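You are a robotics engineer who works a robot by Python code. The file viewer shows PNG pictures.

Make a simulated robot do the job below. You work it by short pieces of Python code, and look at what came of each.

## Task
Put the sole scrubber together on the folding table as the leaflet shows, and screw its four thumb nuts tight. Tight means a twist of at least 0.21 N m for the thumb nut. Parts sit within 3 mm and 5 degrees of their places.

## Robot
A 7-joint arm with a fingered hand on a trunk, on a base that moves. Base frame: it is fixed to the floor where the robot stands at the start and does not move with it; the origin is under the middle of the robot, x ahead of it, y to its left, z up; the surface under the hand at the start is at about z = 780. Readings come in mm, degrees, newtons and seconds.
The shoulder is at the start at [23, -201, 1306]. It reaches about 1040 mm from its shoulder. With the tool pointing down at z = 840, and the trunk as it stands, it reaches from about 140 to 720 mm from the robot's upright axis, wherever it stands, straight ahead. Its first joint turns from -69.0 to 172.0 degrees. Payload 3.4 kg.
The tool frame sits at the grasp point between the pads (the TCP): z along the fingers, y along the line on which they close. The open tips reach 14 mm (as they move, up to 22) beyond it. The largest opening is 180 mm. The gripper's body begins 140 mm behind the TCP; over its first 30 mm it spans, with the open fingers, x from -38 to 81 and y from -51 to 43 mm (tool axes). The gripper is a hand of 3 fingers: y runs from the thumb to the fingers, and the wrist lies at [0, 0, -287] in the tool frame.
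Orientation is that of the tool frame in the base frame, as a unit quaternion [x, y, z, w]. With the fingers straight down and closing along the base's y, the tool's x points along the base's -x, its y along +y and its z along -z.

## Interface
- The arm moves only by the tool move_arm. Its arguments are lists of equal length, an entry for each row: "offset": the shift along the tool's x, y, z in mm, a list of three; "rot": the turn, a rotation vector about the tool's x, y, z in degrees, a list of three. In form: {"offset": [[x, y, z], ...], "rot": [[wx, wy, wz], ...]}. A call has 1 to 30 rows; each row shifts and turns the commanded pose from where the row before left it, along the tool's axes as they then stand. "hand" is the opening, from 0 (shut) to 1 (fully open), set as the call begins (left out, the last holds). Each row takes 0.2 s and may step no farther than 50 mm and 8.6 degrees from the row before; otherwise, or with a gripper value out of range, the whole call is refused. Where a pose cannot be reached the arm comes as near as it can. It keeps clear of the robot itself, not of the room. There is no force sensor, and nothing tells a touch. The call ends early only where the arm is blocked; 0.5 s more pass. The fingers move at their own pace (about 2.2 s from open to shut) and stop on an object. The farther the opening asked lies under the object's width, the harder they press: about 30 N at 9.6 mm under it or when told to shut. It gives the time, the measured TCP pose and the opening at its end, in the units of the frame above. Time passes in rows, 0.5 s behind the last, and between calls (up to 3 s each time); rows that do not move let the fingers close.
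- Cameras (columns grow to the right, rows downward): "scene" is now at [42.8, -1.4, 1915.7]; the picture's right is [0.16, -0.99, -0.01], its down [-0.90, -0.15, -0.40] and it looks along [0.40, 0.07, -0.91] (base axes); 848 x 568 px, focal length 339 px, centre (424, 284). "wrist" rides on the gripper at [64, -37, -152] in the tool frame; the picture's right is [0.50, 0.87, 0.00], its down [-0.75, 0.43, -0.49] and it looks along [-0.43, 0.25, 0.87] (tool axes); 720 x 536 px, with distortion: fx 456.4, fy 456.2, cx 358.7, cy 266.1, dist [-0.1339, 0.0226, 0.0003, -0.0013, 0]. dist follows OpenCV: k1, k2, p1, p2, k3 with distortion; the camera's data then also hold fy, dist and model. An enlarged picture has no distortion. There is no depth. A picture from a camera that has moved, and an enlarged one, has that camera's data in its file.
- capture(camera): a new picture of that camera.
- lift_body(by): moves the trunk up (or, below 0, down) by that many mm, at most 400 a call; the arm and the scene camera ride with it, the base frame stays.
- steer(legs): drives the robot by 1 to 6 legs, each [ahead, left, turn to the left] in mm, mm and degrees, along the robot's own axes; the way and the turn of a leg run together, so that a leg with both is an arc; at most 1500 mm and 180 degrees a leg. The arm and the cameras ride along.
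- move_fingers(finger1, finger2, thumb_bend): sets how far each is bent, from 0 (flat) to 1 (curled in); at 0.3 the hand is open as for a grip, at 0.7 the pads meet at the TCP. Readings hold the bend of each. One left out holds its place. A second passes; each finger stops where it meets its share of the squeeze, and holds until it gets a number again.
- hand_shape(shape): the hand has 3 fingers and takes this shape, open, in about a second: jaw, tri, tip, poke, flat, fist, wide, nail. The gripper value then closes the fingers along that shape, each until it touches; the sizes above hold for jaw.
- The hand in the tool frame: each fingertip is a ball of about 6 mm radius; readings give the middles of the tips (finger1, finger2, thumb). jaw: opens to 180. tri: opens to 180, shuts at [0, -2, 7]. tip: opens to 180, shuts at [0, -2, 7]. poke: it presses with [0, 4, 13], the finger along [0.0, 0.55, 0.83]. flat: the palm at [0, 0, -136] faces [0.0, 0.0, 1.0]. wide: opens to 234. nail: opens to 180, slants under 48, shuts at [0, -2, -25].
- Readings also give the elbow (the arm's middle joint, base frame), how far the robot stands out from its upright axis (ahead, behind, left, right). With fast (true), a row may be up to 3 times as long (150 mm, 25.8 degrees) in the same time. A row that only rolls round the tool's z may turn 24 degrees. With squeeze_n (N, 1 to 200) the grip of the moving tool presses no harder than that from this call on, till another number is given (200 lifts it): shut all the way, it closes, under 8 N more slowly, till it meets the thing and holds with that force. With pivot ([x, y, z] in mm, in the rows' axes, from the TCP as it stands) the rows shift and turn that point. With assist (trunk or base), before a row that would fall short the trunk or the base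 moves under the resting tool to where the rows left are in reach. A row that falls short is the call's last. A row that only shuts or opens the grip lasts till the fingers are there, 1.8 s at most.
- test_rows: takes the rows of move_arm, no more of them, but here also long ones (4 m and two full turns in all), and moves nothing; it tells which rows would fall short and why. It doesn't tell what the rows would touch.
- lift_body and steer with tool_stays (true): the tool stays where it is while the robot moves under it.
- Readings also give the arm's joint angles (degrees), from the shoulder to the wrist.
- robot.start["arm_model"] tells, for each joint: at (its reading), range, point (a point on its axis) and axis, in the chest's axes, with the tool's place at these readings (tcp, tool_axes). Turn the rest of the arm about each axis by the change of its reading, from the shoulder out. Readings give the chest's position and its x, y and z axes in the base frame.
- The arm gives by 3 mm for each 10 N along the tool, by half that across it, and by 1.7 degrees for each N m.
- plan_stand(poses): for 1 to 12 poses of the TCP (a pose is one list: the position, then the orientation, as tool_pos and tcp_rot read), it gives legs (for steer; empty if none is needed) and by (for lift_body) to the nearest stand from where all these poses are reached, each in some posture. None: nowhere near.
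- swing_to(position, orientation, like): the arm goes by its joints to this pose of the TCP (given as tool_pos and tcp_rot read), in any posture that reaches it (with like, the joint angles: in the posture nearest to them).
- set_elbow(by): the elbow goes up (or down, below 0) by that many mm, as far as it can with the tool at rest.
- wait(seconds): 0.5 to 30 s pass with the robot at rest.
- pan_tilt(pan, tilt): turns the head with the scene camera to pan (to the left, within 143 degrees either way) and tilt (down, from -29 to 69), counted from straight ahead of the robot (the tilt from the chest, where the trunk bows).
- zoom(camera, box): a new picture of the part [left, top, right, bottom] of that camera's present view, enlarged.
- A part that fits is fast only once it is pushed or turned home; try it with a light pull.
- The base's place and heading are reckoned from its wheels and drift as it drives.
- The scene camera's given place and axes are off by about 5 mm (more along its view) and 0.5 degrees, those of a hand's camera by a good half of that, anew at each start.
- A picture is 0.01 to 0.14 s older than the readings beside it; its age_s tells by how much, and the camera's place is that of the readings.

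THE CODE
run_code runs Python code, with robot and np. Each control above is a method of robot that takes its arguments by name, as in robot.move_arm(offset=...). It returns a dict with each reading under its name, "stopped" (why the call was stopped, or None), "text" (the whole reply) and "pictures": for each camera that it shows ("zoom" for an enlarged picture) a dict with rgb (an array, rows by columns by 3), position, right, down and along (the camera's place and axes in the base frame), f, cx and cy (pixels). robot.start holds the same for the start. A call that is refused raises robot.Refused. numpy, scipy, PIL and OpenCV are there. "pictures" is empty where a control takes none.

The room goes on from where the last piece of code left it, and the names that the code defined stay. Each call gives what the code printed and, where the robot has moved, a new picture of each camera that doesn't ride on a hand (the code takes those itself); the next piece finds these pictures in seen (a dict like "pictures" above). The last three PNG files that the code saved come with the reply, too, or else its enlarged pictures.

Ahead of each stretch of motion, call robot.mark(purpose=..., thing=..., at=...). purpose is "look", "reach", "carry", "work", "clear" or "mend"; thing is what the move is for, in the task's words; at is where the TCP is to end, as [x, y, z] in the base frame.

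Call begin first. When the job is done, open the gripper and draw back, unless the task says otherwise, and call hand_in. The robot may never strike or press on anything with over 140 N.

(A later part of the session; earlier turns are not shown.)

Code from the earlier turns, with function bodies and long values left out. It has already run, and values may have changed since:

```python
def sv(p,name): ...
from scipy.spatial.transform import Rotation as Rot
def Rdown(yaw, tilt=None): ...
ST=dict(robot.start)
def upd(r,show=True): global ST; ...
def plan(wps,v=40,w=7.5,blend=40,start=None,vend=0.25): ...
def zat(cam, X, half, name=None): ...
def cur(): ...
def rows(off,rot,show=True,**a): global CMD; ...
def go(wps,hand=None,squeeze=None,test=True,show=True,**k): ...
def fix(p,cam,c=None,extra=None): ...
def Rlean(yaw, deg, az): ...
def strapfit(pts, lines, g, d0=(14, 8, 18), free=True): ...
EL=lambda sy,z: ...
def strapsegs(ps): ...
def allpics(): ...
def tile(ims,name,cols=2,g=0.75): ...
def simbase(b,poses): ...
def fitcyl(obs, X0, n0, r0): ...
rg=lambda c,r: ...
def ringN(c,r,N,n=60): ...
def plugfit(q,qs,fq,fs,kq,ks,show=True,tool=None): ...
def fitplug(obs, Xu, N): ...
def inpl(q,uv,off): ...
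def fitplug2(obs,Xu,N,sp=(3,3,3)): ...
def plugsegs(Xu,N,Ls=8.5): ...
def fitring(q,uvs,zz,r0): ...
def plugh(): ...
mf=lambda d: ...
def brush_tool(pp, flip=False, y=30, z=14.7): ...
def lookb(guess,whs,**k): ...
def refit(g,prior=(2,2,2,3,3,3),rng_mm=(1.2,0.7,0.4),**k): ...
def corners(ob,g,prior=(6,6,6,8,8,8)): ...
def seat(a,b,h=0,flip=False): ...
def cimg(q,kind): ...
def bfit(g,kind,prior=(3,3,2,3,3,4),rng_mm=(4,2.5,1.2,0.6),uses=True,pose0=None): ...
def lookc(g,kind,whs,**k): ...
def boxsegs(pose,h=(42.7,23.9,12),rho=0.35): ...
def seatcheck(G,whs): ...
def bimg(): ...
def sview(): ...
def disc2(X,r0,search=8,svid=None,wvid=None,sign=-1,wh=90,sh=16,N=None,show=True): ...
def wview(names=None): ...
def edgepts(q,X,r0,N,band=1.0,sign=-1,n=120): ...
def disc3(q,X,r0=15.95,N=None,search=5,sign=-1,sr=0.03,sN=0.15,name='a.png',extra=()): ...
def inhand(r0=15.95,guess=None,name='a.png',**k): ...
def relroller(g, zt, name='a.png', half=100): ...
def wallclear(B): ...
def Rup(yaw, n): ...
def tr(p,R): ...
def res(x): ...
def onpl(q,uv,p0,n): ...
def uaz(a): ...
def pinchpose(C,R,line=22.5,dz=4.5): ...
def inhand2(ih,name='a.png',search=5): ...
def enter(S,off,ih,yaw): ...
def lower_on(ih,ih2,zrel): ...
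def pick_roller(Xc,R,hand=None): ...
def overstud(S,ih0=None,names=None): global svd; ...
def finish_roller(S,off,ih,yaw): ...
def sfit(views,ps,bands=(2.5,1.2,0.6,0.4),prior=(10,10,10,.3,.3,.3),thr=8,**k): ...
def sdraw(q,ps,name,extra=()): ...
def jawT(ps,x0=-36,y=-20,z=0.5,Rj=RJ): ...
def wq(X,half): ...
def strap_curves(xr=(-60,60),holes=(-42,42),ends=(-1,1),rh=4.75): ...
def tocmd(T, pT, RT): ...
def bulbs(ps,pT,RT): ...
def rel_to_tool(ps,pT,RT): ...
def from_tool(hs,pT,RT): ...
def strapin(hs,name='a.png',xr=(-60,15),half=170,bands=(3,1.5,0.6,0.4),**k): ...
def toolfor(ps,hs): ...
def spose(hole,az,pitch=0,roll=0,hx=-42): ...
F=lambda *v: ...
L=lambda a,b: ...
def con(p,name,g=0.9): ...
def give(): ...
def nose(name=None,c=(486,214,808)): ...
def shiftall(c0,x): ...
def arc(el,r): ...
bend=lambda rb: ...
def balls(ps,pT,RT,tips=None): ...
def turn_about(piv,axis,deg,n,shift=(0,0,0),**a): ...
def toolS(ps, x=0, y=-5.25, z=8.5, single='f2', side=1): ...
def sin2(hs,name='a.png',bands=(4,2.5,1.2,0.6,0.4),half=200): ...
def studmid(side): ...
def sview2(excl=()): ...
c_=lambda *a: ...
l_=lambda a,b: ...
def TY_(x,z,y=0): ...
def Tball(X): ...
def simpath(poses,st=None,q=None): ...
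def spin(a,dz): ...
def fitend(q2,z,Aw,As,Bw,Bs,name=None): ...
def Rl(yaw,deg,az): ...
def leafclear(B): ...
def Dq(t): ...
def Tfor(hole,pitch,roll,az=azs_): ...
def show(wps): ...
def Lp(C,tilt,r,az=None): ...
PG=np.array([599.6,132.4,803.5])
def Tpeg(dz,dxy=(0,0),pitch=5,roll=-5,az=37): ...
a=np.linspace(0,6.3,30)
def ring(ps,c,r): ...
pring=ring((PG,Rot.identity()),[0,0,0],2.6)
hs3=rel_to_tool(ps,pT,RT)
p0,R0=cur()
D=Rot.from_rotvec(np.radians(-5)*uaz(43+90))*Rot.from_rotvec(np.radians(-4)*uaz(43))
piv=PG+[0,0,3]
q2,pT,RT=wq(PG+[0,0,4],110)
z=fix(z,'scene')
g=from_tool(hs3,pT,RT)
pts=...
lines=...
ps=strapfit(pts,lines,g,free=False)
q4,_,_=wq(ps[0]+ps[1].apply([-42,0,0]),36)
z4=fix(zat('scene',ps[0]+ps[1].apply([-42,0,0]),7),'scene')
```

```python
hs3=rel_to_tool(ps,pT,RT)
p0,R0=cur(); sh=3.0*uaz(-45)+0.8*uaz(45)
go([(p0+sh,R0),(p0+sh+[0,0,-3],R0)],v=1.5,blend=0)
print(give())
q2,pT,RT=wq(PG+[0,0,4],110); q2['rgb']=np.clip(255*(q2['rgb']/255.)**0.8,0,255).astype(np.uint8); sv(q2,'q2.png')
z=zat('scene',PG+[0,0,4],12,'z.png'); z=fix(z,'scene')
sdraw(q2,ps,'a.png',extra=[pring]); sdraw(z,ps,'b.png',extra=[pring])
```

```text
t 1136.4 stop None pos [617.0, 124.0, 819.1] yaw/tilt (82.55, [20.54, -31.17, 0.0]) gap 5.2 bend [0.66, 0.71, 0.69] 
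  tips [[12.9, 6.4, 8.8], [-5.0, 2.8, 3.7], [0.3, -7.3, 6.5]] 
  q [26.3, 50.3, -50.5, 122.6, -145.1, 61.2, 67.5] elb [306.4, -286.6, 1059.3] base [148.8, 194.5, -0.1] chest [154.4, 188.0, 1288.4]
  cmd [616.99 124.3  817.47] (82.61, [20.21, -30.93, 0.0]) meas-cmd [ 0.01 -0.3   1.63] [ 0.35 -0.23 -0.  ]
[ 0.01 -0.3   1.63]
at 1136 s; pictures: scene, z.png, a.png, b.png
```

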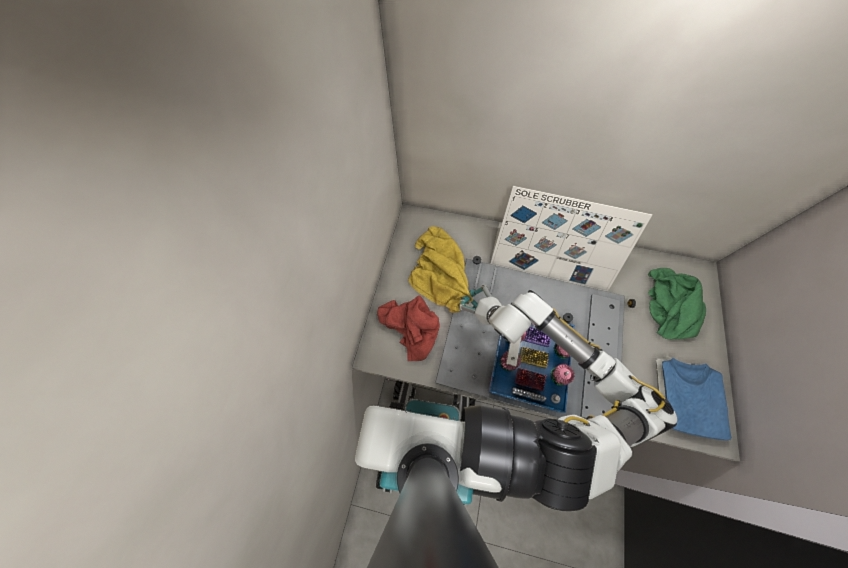

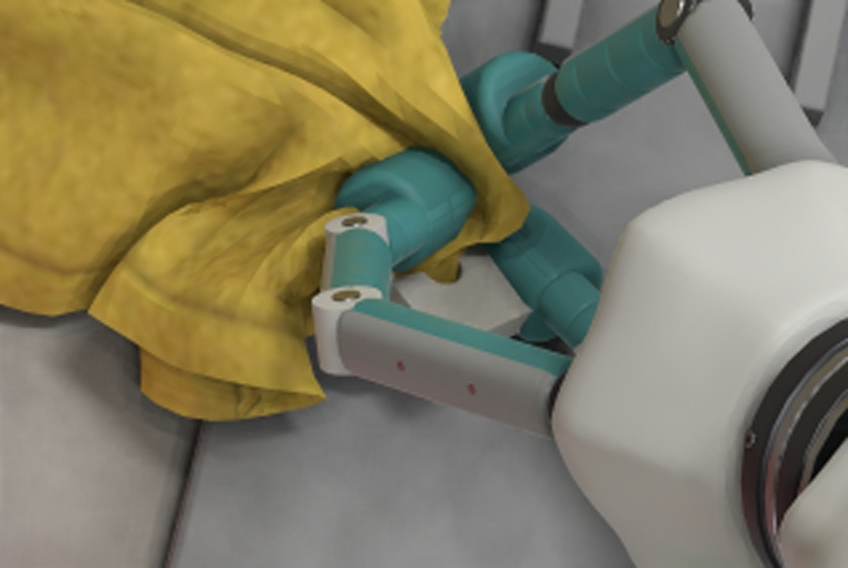

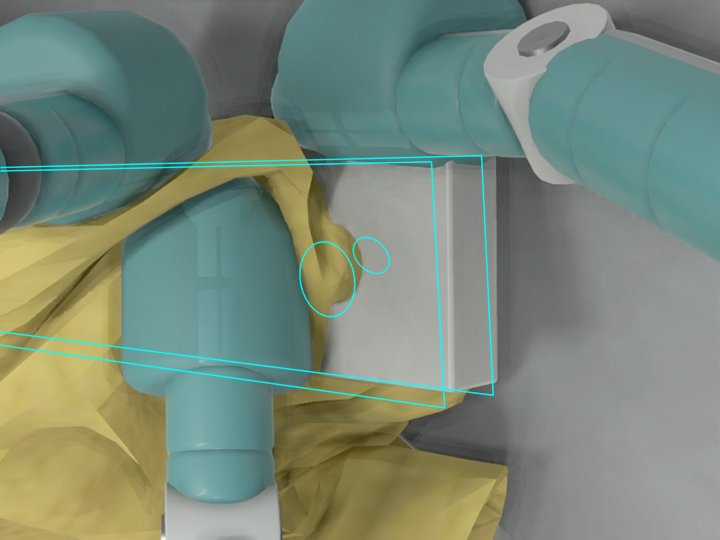

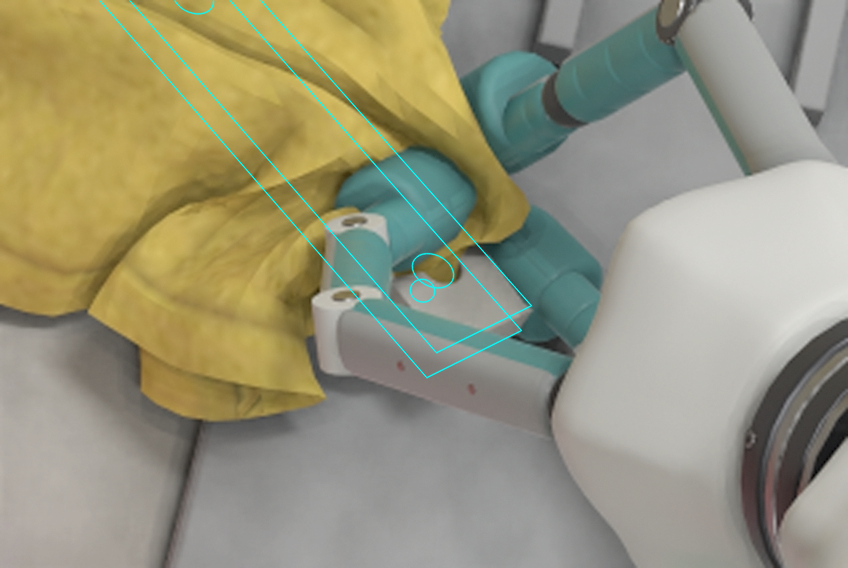

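```python
p0,R0=cur(); D=Rot.from_rotvec(np.radians(6)*uaz(45+90))*Rot.from_rotvec(np.radians(-8)*uaz(45)); piv=PG+[0,0,3]
go([(piv+D.apply(p0-piv)+[0,0,-4.5],D*R0)],v=2.0,w=2.5)
print(give())
q2,pT,RT=wq(PG+[0,0,4],110); q2['rgb']=np.clip(255*(q2['rgb']/255.)**0.8,0,255).astype(np.uint8); sv(q2,'q2.png')
z=zat('scene',PG+[0,0,4],12,'z.png'); z=fix(z,'scene')
sdraw(q2,ps,'a.png',extra=[pring]); sdraw(z,ps,'b.png',extra=[pring])
```

```text
t 1138.1 stop None pos [618.5, 127.0, 816.5] yaw/tilt (85.68, [12.21, -31.97, 0.0]) gap 5.2 bend [0.66, 0.71, 0.69] 
  tips [[11.2, 6.9, 9.8], [-4.9, 0.6, 4.6], [0.0, -9.3, 7.8]] 
  q [29.2, 44.8, -53.2, 124.1, -152.9, 74.1, 67.2] elb [325.3, -259.7, 1039.7] base [148.8, 194.5, -0.1] chest [152.8, 188.5, 1287.8]
  cmd [616.75 126.47 814.61] (86.02, [11.63, -31.68, 0.0]) meas-cmd [1.75 0.53 1.89] [ 0.73 -0.24 -0.16]
[1.75 0.53 1.89]
at 1140 s; pictures: scene, z.png, a.png, b.png
```

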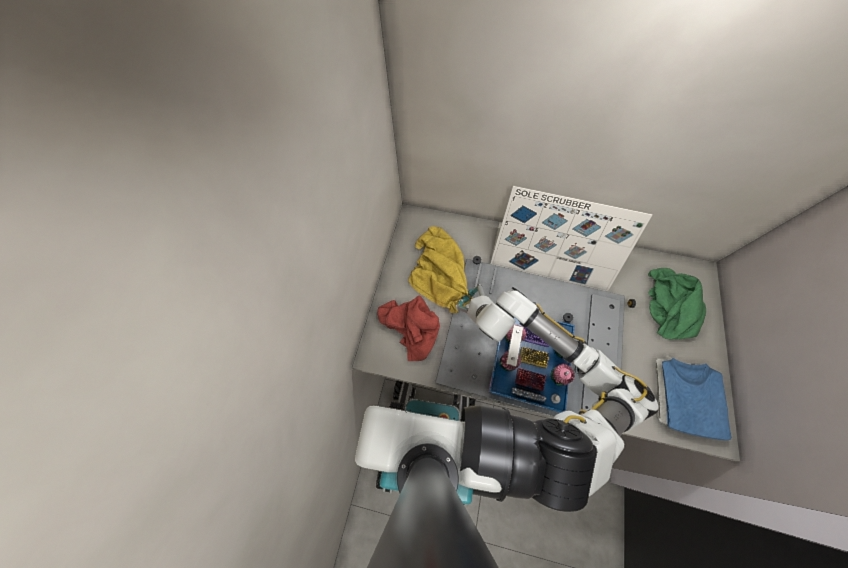

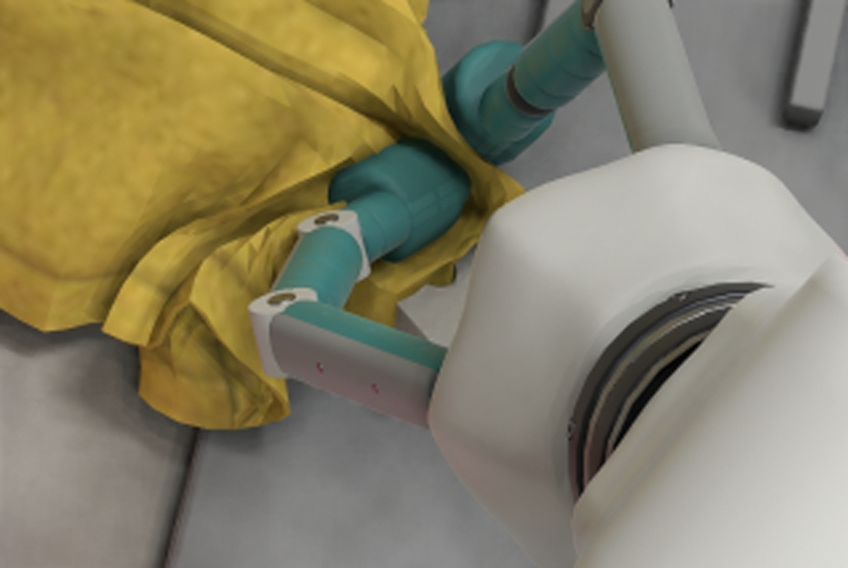

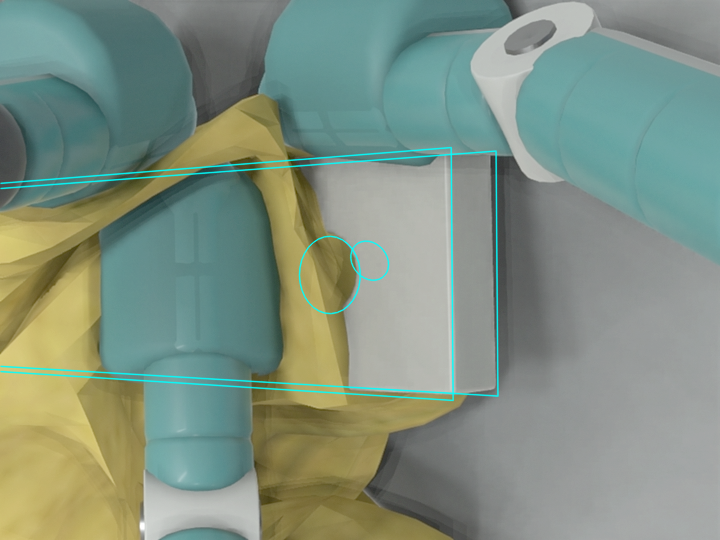

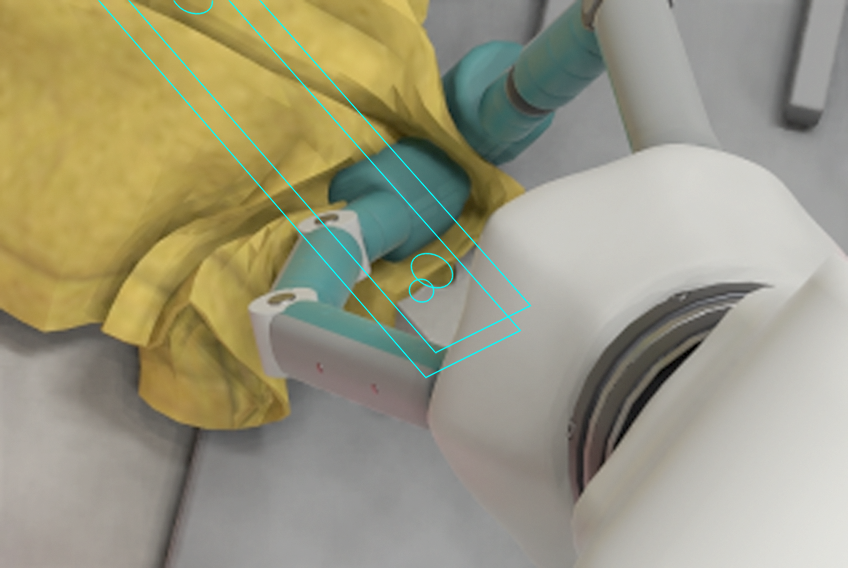

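```python
robot.mark(purpose='mend',thing='fold of the yellow shirt on the white strap',at=[612,140,865])
p0,R0=cur()
go([(p0+[0,0,4],R0)],v=4,show=False)
upd(robot.move_fingers(finger1=0.64,finger2=0.655,thumb_bend=0.65),False)
wps=[(p0+[0,0,28],R0),((612,138,868),Rdown(20))]
simpath(wps+[((612,145,825),Rdown(15)),((625,158,840),Rl(15,55,50))])
go(wps,v=16,blend=10,hand=0.2)
q2,pT,RT=wq(PG+[10,10,8],130); q2['rgb']=np.clip(255*(q2['rgb']/255.)**0.8,0,255).astype(np.uint8); sv(q2,'q2.png')
z=zat('scene',PG+[10,10,8],16,'z.png'); z=fix(z,'scene')
```

```text
[617. 126. 843.] (86.02, [11.63, -31.68, 0.0]) [  31.   46.  -52.  126. -150.   77.   67.] 0.0 {'right': (382, 'elbow'), 'left': (321, 'hand'), 'far': (372, 'cam'), 'table': (152, 'hand')}
[612 138 868] (20.0, [0.0, 0.0, 0.0]) [  41.   23.  -41.  102. -134.  115.  118.] 0.3 {'right': (513, 'elbow'), 'left': (267, 'wrist'), 'far': (258, 'wrist'), 'table': (167, 'elbow')}
[612 145 825] (15.0, [0.0, 0.0, 0.0]) [  37.   23.  -42.   99. -138.  111.  121.] 0.1 {'right': (518, 'elbow'), 'left': (260, 'wrist'), 'far': (260, 'wrist'), 'table': (151, 'elbow')}
[625 158 840] (15.0, [-42.13, 35.35, 0.0]) [  69.  -23.  -95.    2. -118.  115.   96.] 34.1 {'right': (699, 'upper'), 'left': (46, 'wrist'), 'far': (132, 'wrist'), 'table': (103, 'hand')}
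t 1147.9 stop None pos [611.0, 136.9, 866.1] yaw/tilt (19.92, [0.07, 0.25, 0.0]) gap 34.5 bend [0.62, 0.62, 0.63] 
  tips [[20.9, 11.7, 7.1], [-21.0, 13.3, 6.7], [0.6, -24.0, 7.6]] 
  q [53.2, 30.5, -59.7, 100.8, -120.5, 103.2, 128.4] elb [456.2, -178.6, 1089.8] base [148.8, 194.5, -0.1] chest [156.1, 189.3, 1288.6]
  cmd [612. 138. 868.] (20.0, [0.0, 0.0, 0.0]) meas-cmd [-1.  -1.1 -1.9] [ 0.07  0.25 -0.08]
at 1149 s; pictures: scene, q2.png, z.png
```

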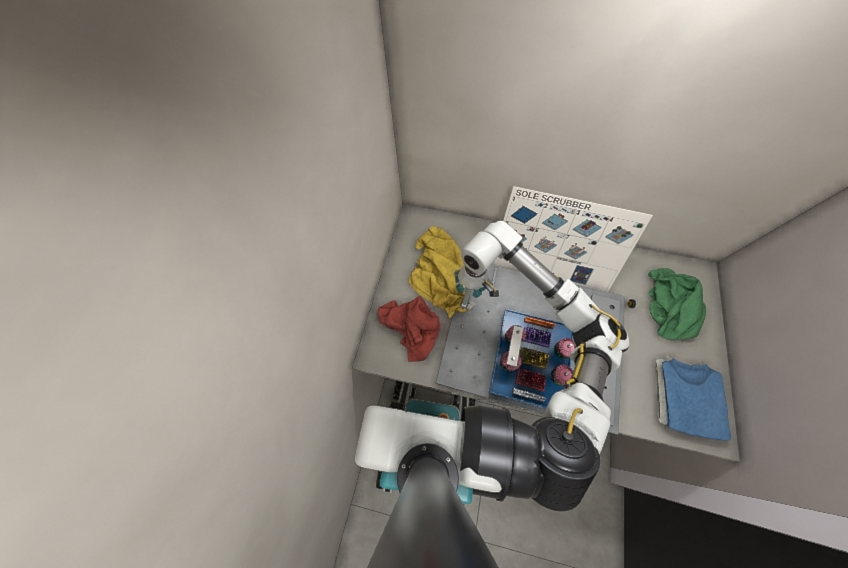

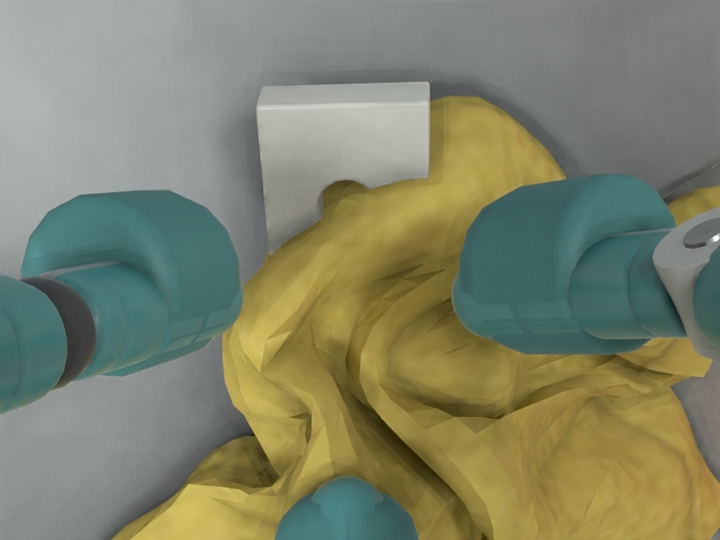

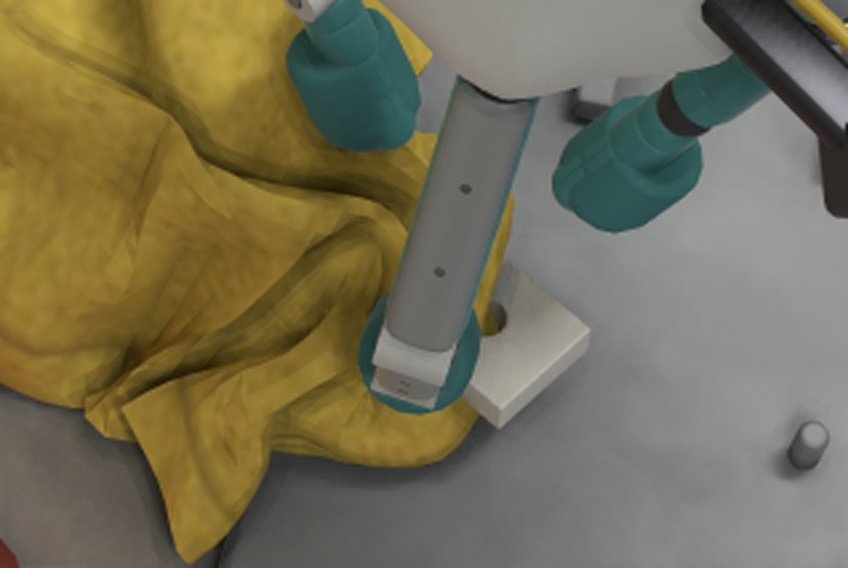

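```python
g=spose([600,131,812],48,7,5)
pts=[(q2,c_(-60,-14,0),(257,105),1),(q2,c_(-60,14,0),(430,99),1),(q2,c_(-60,-14,-8),(263,87),1.5),(q2,c_(-60,14,-8),(428,82),1.5),
     (z,c_(-60,14,0),(499,409),2),(z,c_(-60,14,-8),(500,429),2),(z,c_(-60,-14,0),(590,328),2),(z,c_(-60,-14,-8),(588,351),2)]
lines=[(q2,l_((-60,-14,0),(-30,-14,0)),(269,254),1),(q2,l_((-60,14,0),(-30,14,0)),(429,178),1),(z,l_((-60,-14,0),(-30,-14,0)),(510,260),2)]
ps=strapfit(pts,lines,g,free=False)
print(ps[0],ps[1].as_euler('ZYX',degrees=True))
for c in [(-60,-14,-8),(-60,14,-8),(-42,0,0),(-42,0,-8),(0,-14,-8),(60,0,-4)]: print(c,(ps[0]+ps[1].apply(c)).round(1))
print(pT,'peg in strap frame',ps[1].inv().apply(PG-ps[0]))
q4,_,_=wq(ps[0]+ps[1].apply([-42,0,0]),40); q4['rgb']=np.clip(255*(q4['rgb']/255.)**0.7,0,255).astype(np.uint8); sv(q4,'a.png')
q3,_,_=wq(ps[0],260); sdraw(q3,ps,'b.png')
for lean in (35,45,55):
    off,rot,out=plan([((612,145,825),Rdown(20)),((622,156,836),Rl(20,lean,50))],v=16,blend=0); print(lean,robot.test_rows(offset=off,rot=rot)['text'][:260])
```

```text
res [-1.7 -0.1 -0.1  0.6 -1.6 -0.1  1.2 -0.3  0.3  1.  -1.5  0.1  0.2  1.  -0.3 -1.3 -0.2  1.   0.8  0.   0.   0. ] d [14.  8. 18.]
[626.59 162.74 812.41] [53.11  8.14  5.15]
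(-60, -14, -8) [600.7 106.3 811.8]
(-60, 14, -8) [578.6 123.3 814.3]
(-42, 0, 0) [601.6 129.5 818.4]
(-42, 0, -8) [600.4 129.  810.5]
(0, -14, -8) [636.4 153.8 803.3]
(60, 0, -4) [661.6 210.  800. ]
[611.08 138.59 866.3 ] peg in strap frame [-38.8    2.05 -14.8 ]
35 every row is in reach
fingertips at the last pose, as now bent (base frame): [[597.0, 159.0, 837.0], [632.0, 168.0, 816.0], [628.0, 132.0, 836.0]]
45 every row is in reach
fingertips at the last pose, as now bent (base frame): [[597.0, 159.0, 839.0], [630.0, 166.0, 814.0], [628.0, 132.0, 838.0]]
55 every row is in reach
fingertips at the last pose, as now bent (base frame): [[597.0, 160.0, 841.0], [627.0, 163.0, 812.0], [629.0, 133.0, 841.0]]
at 1150 s; pictures: scene, a.png, b.png
```

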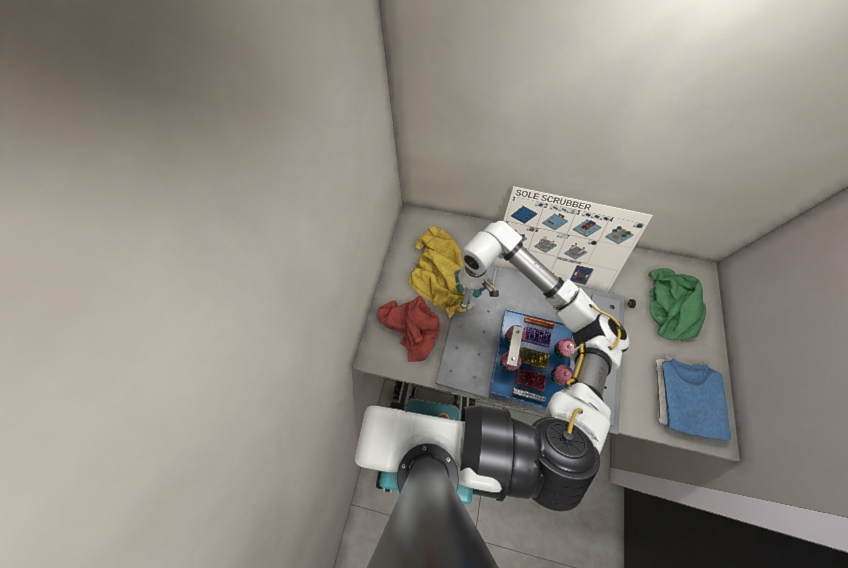

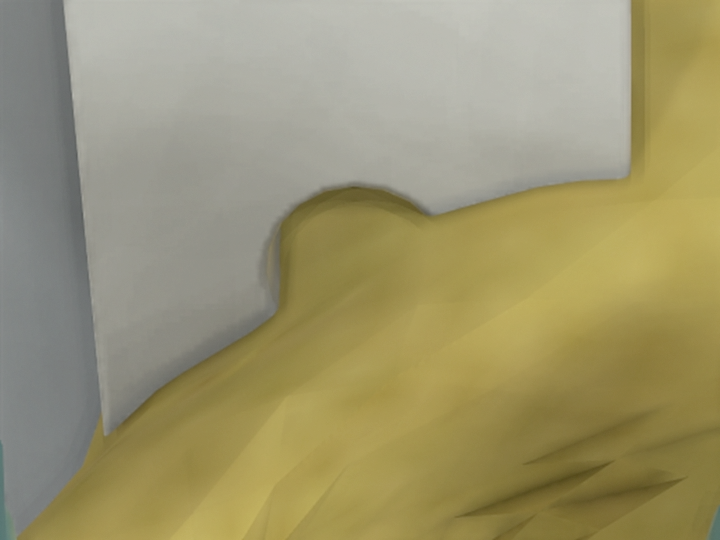

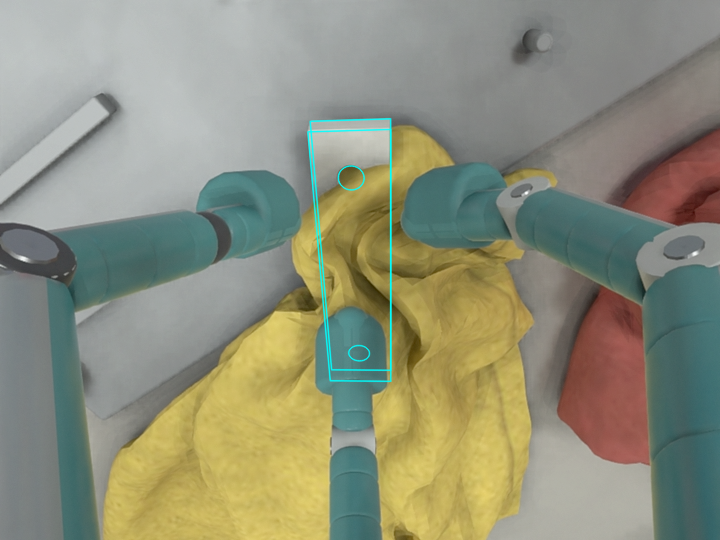

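```python
azs_=53.; u_=uaz(azs_)
Pq=ps[0]+ps[1].apply([-31,0.5,0]); Rw=Rl(azs_-30,8,azs_)
Tw=Pq-Rw.apply([0,0,14.5])+[0.5,0,1.2]; print(Tw)
robot.mark(purpose='reach',thing='fold of the yellow shirt on the white strap',at=Tw.round().tolist())
go([(Tw+[0,0,14],Rw),(Tw,Rw)],v=10,blend=6,squeeze=30)
q2,pT,RT=wq(Pq,150); sv(q2,'a.png')
upd(robot.move_fingers(finger1=0.73,finger2=0.73,thumb_bend=0.73)); print(give())
q2,pT,RT=wq(Pq,150); sv(q2,'b.png')
z=zat('scene',Pq,16,'z.png'); z=fix(z,'scene')
```

```text
[609.48 140.11 832.41]
t 1151.6 stop None pos [608.6, 141.2, 832.8] yaw/tilt (23.0, [-6.49, 4.88, 0.0]) gap 34.9 bend [0.62, 0.62, 0.63] 
  tips [[20.9, 11.7, 7.1], [-20.8, 11.3, 7.3], [0.6, -24.0, 7.6]] 
  q [59.3, 26.5, -71.2, 91.4, -117.1, 101.7, 126.8] elb [482.0, -150.8, 1112.4] base [148.8, 194.5, -0.1] chest [156.7, 189.3, 1288.6]
  cmd [609.48 140.11 832.41] (23.0, [-6.39, 4.81, 0.0]) meas-cmd [-0.88  1.09  0.39] [-0.1   0.06  0.  ]
t 1152.7 stop None pos [608.4, 140.7, 832.9] yaw/tilt (22.89, [-6.37, 4.91, 0.0]) gap 0.0 bend [0.7, 0.7, 0.69] 
  tips [[4.7, 4.0, 4.5], [-6.9, 5.0, 7.1], [0.0, -7.6, 7.4]] 
  q [59.3, 26.5, -71.2, 91.4, -117.1, 101.8, 126.9] elb [482.0, -150.8, 1112.4] base [148.8, 194.5, -0.1] chest [156.8, 189.2, 1288.6]
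[-1.08  0.59  0.49]
at 1153 s; pictures: scene, a.png, b.png, z.png
```

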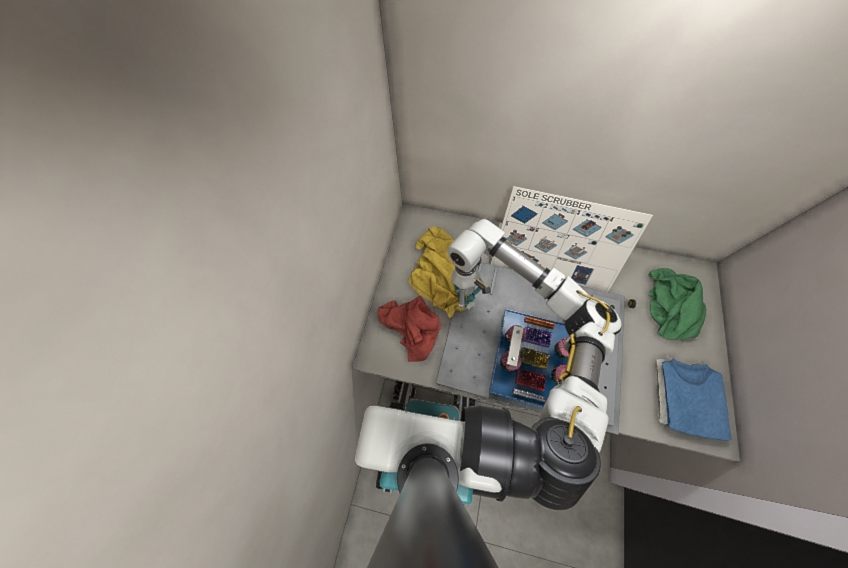

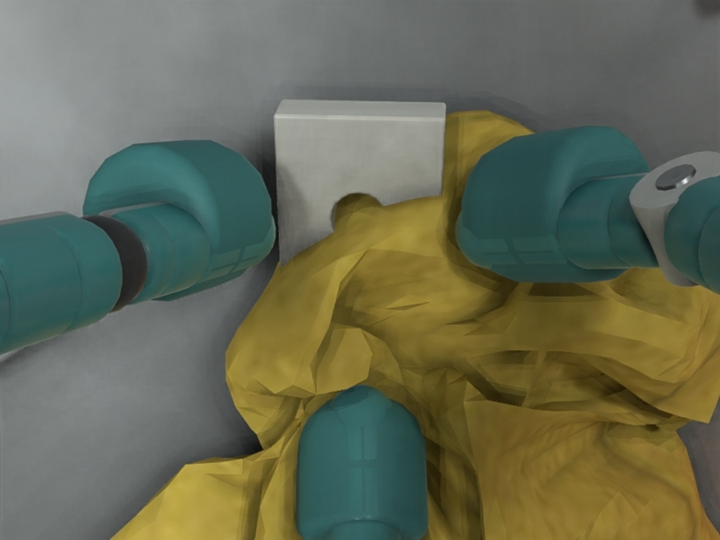

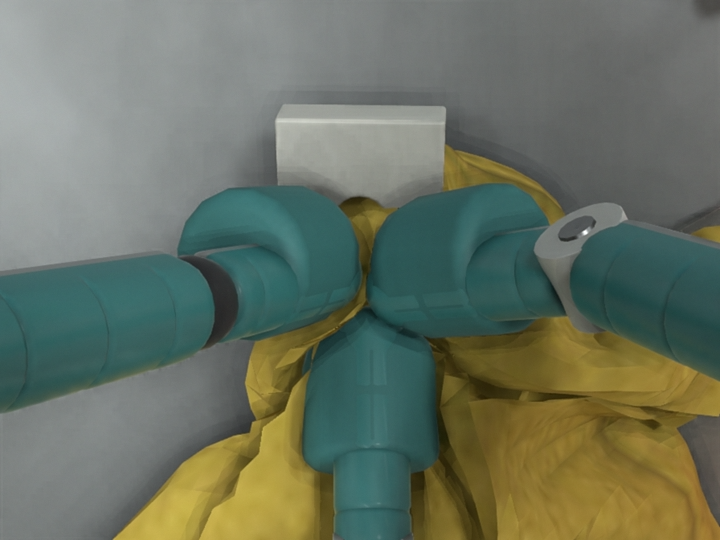

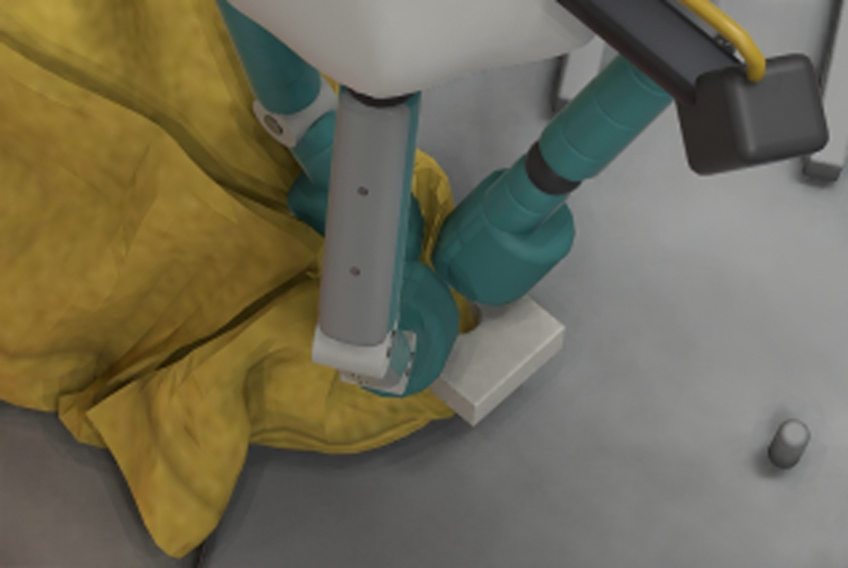

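```python
d2=np.array([-np.cos(np.radians(30)),0.5,0]); cb=d2*16+[0,0,4.5]
p0,R0=cur(); Cb=p0+R0.apply(cb); print(Cb)
def Wp(lam,dz):
    R_=Rl(azs_-30,lam,azs_); return (Cb+u_*12*np.radians(lam-8)+[0,0,dz]-R_.apply(cb),R_)
robot.mark(purpose='work',thing='yellow shirt off the white strap',at=Wp(52,-7)[0].round().tolist())
go([Wp(12,-4),Wp(22,-5.5),Wp(32,-6.5)],v=5,w=5,blend=1); print(give())
q2,pT,RT=wq(Pq,130); sv(q2,'a.png')
if give()[2]<6:
    go([Wp(42,-7),Wp(52,-7.5)],v=5,w=5,blend=1); print(give())
q2,pT,RT=wq(Pq,130); sv(q2,'b.png')
z=zat('scene',Pq,16,'z.png'); z=fix(z,'scene')
```

```text
[618.64 152.27 825.72]
t 1155.0 stop None pos [614.4, 147.6, 831.1] yaw/tilt (22.92, [-25.39, 19.49, 0.0]) gap 0.0 bend [0.7, 0.7, 0.69] 
  tips [[4.7, 4.0, 4.5], [-5.9, 4.2, 6.4], [0.0, -7.6, 7.4]] 
  q [74.1, 8.8, -95.9, 62.3, -99.4, 106.9, 123.3] elb [540.0, -31.2, 1171.8] base [148.8, 194.5, -0.1] chest [156.3, 190.9, 1286.9]
  cmd [614.94 147.35 831.52] (23.0, [-25.56, 19.26, 0.0]) meas-cmd [-0.54  0.25 -0.42] [ 0.13  0.19 -0.14]
[-0.54  0.25 -0.42]
t 1156.9 stop None pos [621.2, 155.7, 831.6] yaw/tilt (22.82, [-41.25, 31.12, 0.0]) gap 0.0 bend [0.7, 0.7, 0.7] 
  tips [[5.1, 2.7, 5.4], [-5.0, 3.2, 5.2], [0.6, -7.6, 8.1]] 
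  q [74.2, -14.7, -121.6, 21.5, -84.4, 114.9, 103.9] elb [517.9, 116.5, 1166.0] base [148.8, 194.5, -0.1] chest [155.9, 191.8, 1288.1]
  cmd [620.39 154.59 833.6 ] (23.0, [-41.53, 31.29, 0.0]) meas-cmd [ 0.81  1.11 -2.  ] [ 0.19 -0.29 -0.12]
[ 0.81  1.11 -2.  ]
at 1157 s; pictures: scene, a.png, b.png, z.png
```

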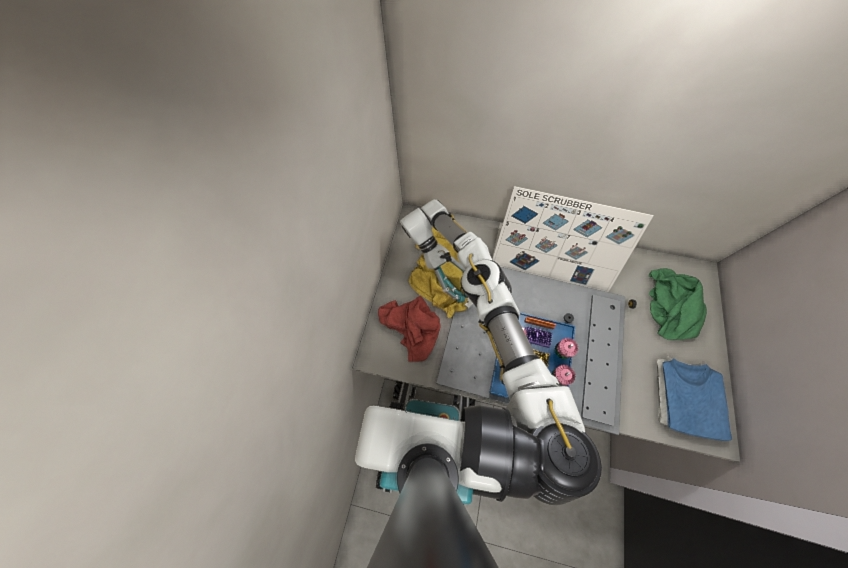

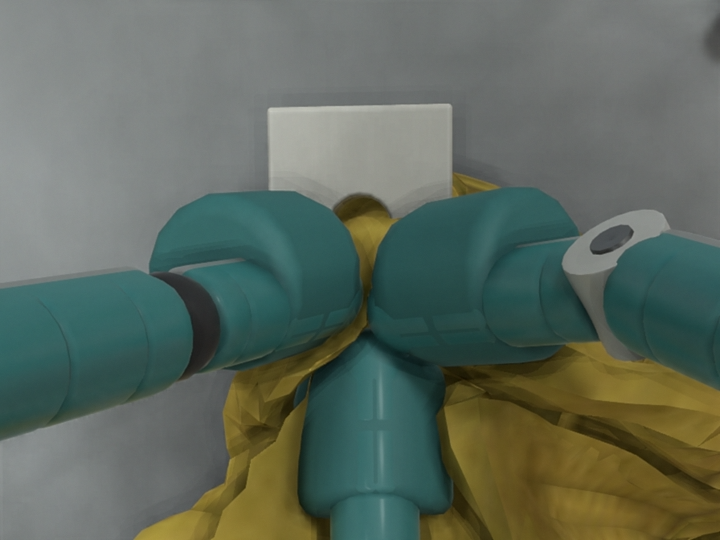

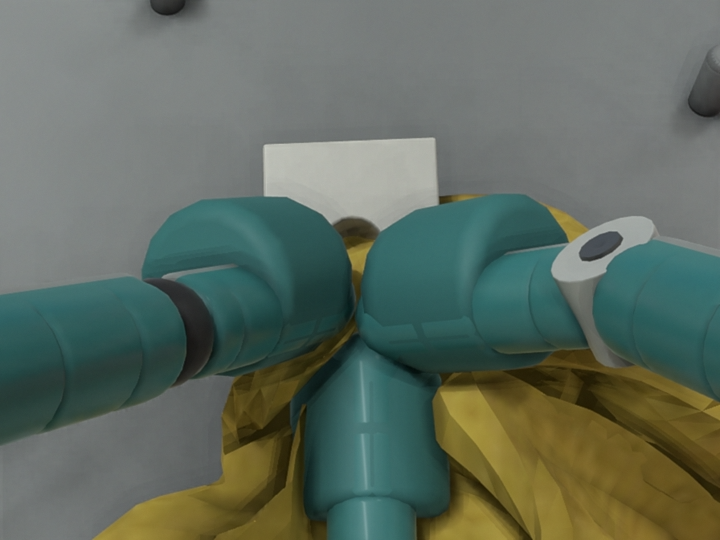

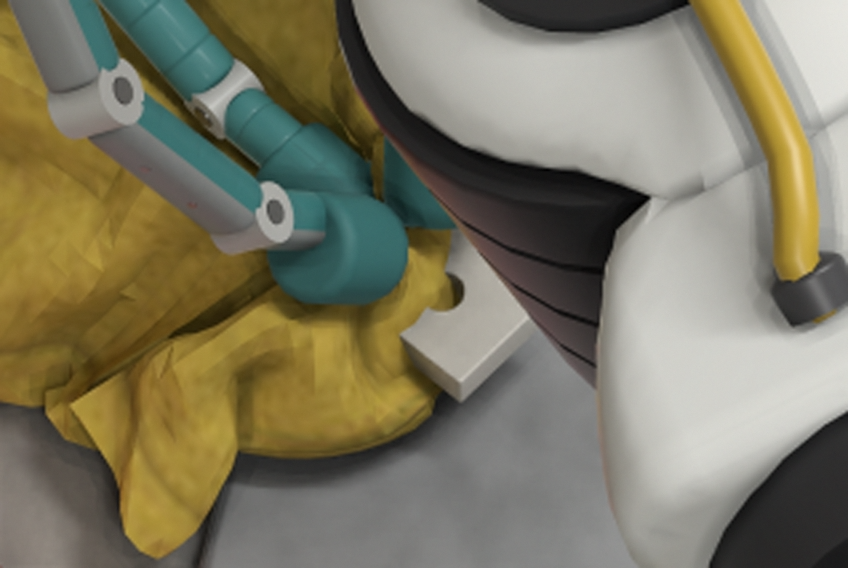

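```python
g0=give()[2]
for i in range(5):
    p0,R0=cur(); go([(p0+[0,0,-3],R0)],v=3,show=False); print(i,give(),ST['fingertips'])
    if give()[2]-g0>3.2: break
q2,pT,RT=wq(Pq,130); sv(q2,'b.png')
z=zat('scene',Pq,16,'z.png'); z=fix(z,'scene')
print(CMD[0])
```

```text
0 [ 0.01 -0.09 -0.  ] [[5.1, 2.7, 5.4], [-5.0, 3.2, 5.2], [0.1, -8.8, 8.0]]
1 [1.41 0.51 0.8 ] [[5.1, 2.7, 5.4], [-3.0, 3.6, 5.0], [0.1, -8.8, 8.0]]
2 [1.71 2.31 1.9 ] [[4.8, 1.6, 4.9], [-1.3, 3.3, 4.2], [0.4, -9.6, 7.9]]
[620.39 154.59 824.6 ]
at 1160 s; pictures: scene, b.png, z.png
```

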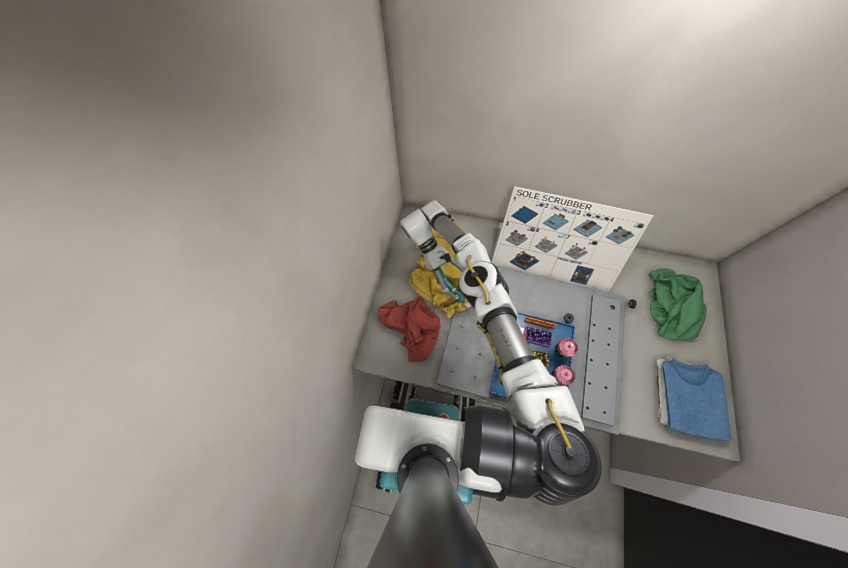

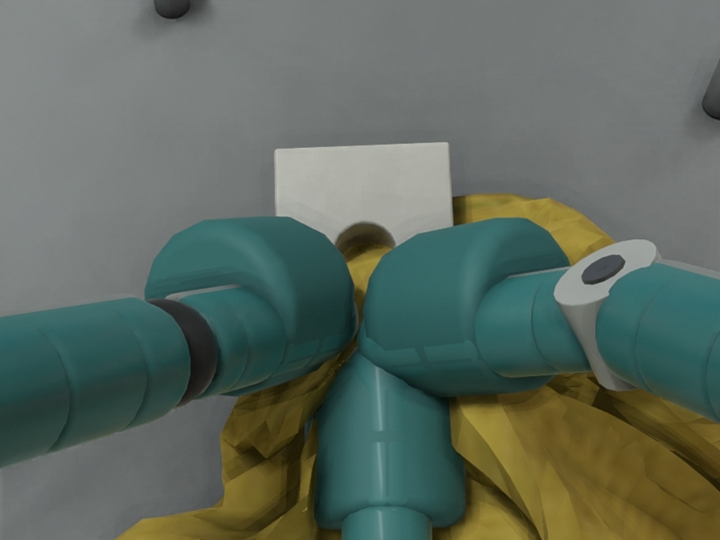

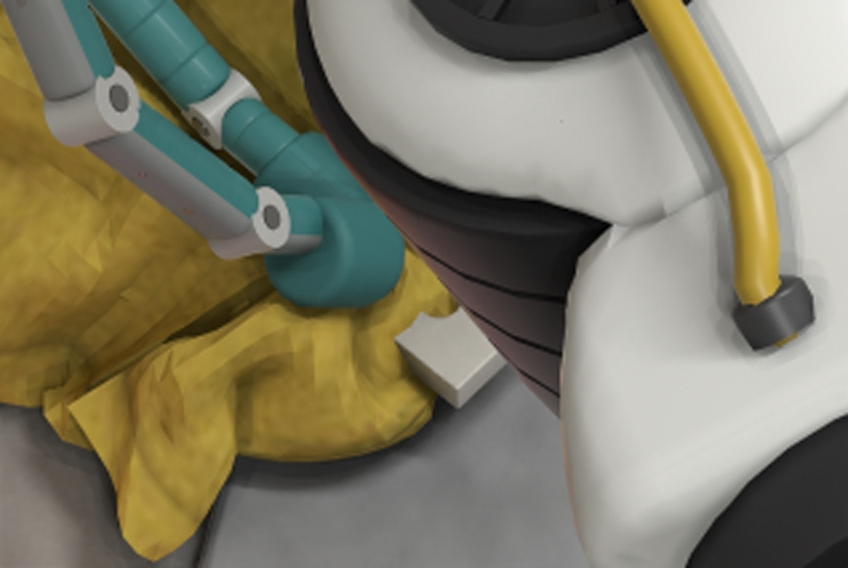

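```python
g=spose([604,135,816],53,12,0)
pts=[(q2,c_(-60,-14,0),(274,149),1),(q2,c_(-60,14,0),(448,142),1),(q2,c_(-46.75,0,0),(363,221),2),
     (z,c_(-60,14,0),(460,391),2),(z,c_(-60,14,-8),(457,409),2)]
lines=[(q2,l_((-60,-14,0),(-30,-14,0)),(277,216),1),(q2,l_((-60,14,0),(-30,14,0)),(454,225),1),(z,l_((-60,14,0),(-30,14,0)),(396,338),2),(z,l_((-60,14,0),(-60,-14,0)),(498,355),2),(z,l_((-60,14,-8),(-60,-14,-8)),(505,366),2)]
ps=strapfit(pts,lines,g,free=False)
print(ps[0],ps[1].as_euler('ZYX',degrees=True))
for c in [(-60,-14,-8),(-60,14,-8),(-42,0,0),(0,-14,-8),(60,0,-4)]: print(c,(ps[0]+ps[1].apply(c)).round(1))
balls(ps,pT,RT); print(pT,'peg in strap frame',ps[1].inv().apply(PG-ps[0]),'bulb centre',ps[1].inv().apply(pT+RT.apply(cb)-ps[0]))
q4,_,_=wq(ps[0]+ps[1].apply([-42,0,0]),40); q4['rgb']=np.clip(255*(q4['rgb']/255.)**0.7,0,255).astype(np.uint8); sv(q4,'a.png')
z4=zat('scene',ps[0]+ps[1].apply([-42,0,0]),8,'b.png')
```

```text
res [-1.2  0.1  0.7 -0.8  0.3  0.2 -2.8  2.9 -2.1  2.  -3.  -0.3  3.7  0.   1.1  0.   0.   0. ] d [14.  8. 18.]
[628.7  169.27 812.05] [54.09  7.08  1.97]
(-60, -14, -8) [604.3 112.2 811. ]
(-60, 14, -8) [581.7 128.7 812. ]
(-42, 0, 0) [604.3 135.5 817.2]
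(0, -14, -8) [639.2 160.4 803.6]
(60, 0, -4) [663.2 217.2 800.7]
f1 strap frame [-22.3   4.4  11.4] z 826.2
f2 strap frame [-17.5   2.6   7.6] z 821.8
th strap frame [-25.9  -7.5  10.9] z 825.8
[619.93 157.28 826.64] peg in strap frame [-45.52   1.45 -14.33] bulb centre [-8.28 -0.19 -1.77]
at 1160 s; pictures: a.png, b.png
```

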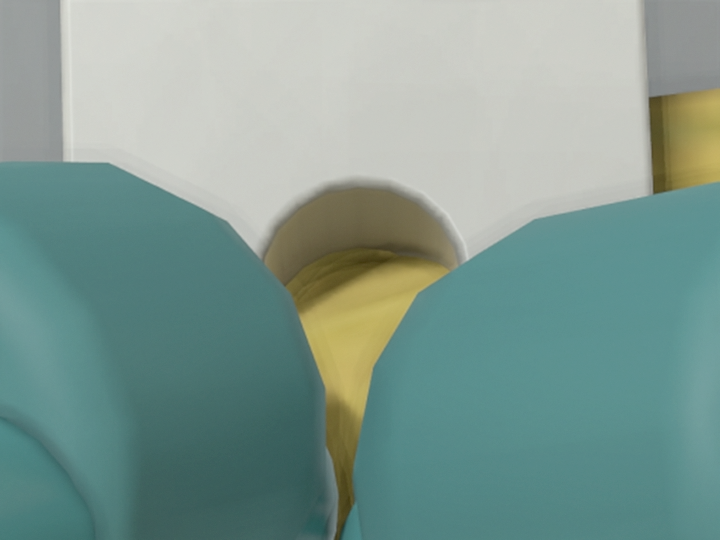

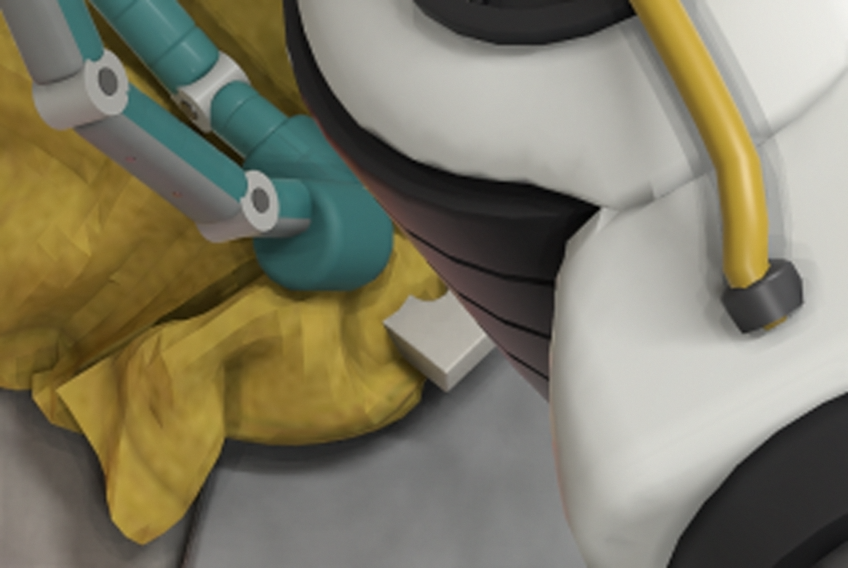

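```python
robot.mark(purpose='reach',thing='white strap',at=[605,135,826])
p0,R0=cur()
go([(p0+[0,0,6],R0)],v=5,show=False)
upd(robot.move_fingers(finger1=0.645,finger2=0.68,thumb_bend=0.645),False)
Rs=Rl(azs_-30,12,azs_+180)
go([(p0+[-2,-3,28],Rl(azs_-30,35,azs_)),((607,138,852),Rs)],v=14,w=7,blend=8)
upd(robot.move_fingers(finger1=0.585,finger2=0.645,thumb_bend=0.585),False)
q2,pT,RT=wq(PG+[5,5,12],130); q2['rgb']=np.clip(255*(q2['rgb']/255.)**0.8,0,255).astype(np.uint8); sv(q2,'q2.png')
z=zat('scene',PG+[5,5,12],16,'z.png'); z=fix(z,'scene')
```

```text
t 1164.5 stop None pos [605.7, 137.6, 851.6] yaw/tilt (22.85, [9.63, -7.07, 0.0]) gap 19.6 bend [0.64, 0.68, 0.63] 
  tips [[16.3, 10.2, 8.9], [-9.5, 4.5, 7.3], [0.7, -19.6, 7.0]] 
  q [85.8, 40.6, -106.4, 108.0, -104.3, 61.3, 138.6] elb [485.7, -230.8, 1249.5] base [148.8, 194.5, -0.1] chest [155.3, 188.1, 1286.9]
  cmd [607. 138. 852.] (23.0, [9.58, -7.22, 0.0]) meas-cmd [-1.3 -0.4 -0.4] [ 0.06  0.17 -0.14]
at 1165 s; pictures: scene, q2.png, z.png
```

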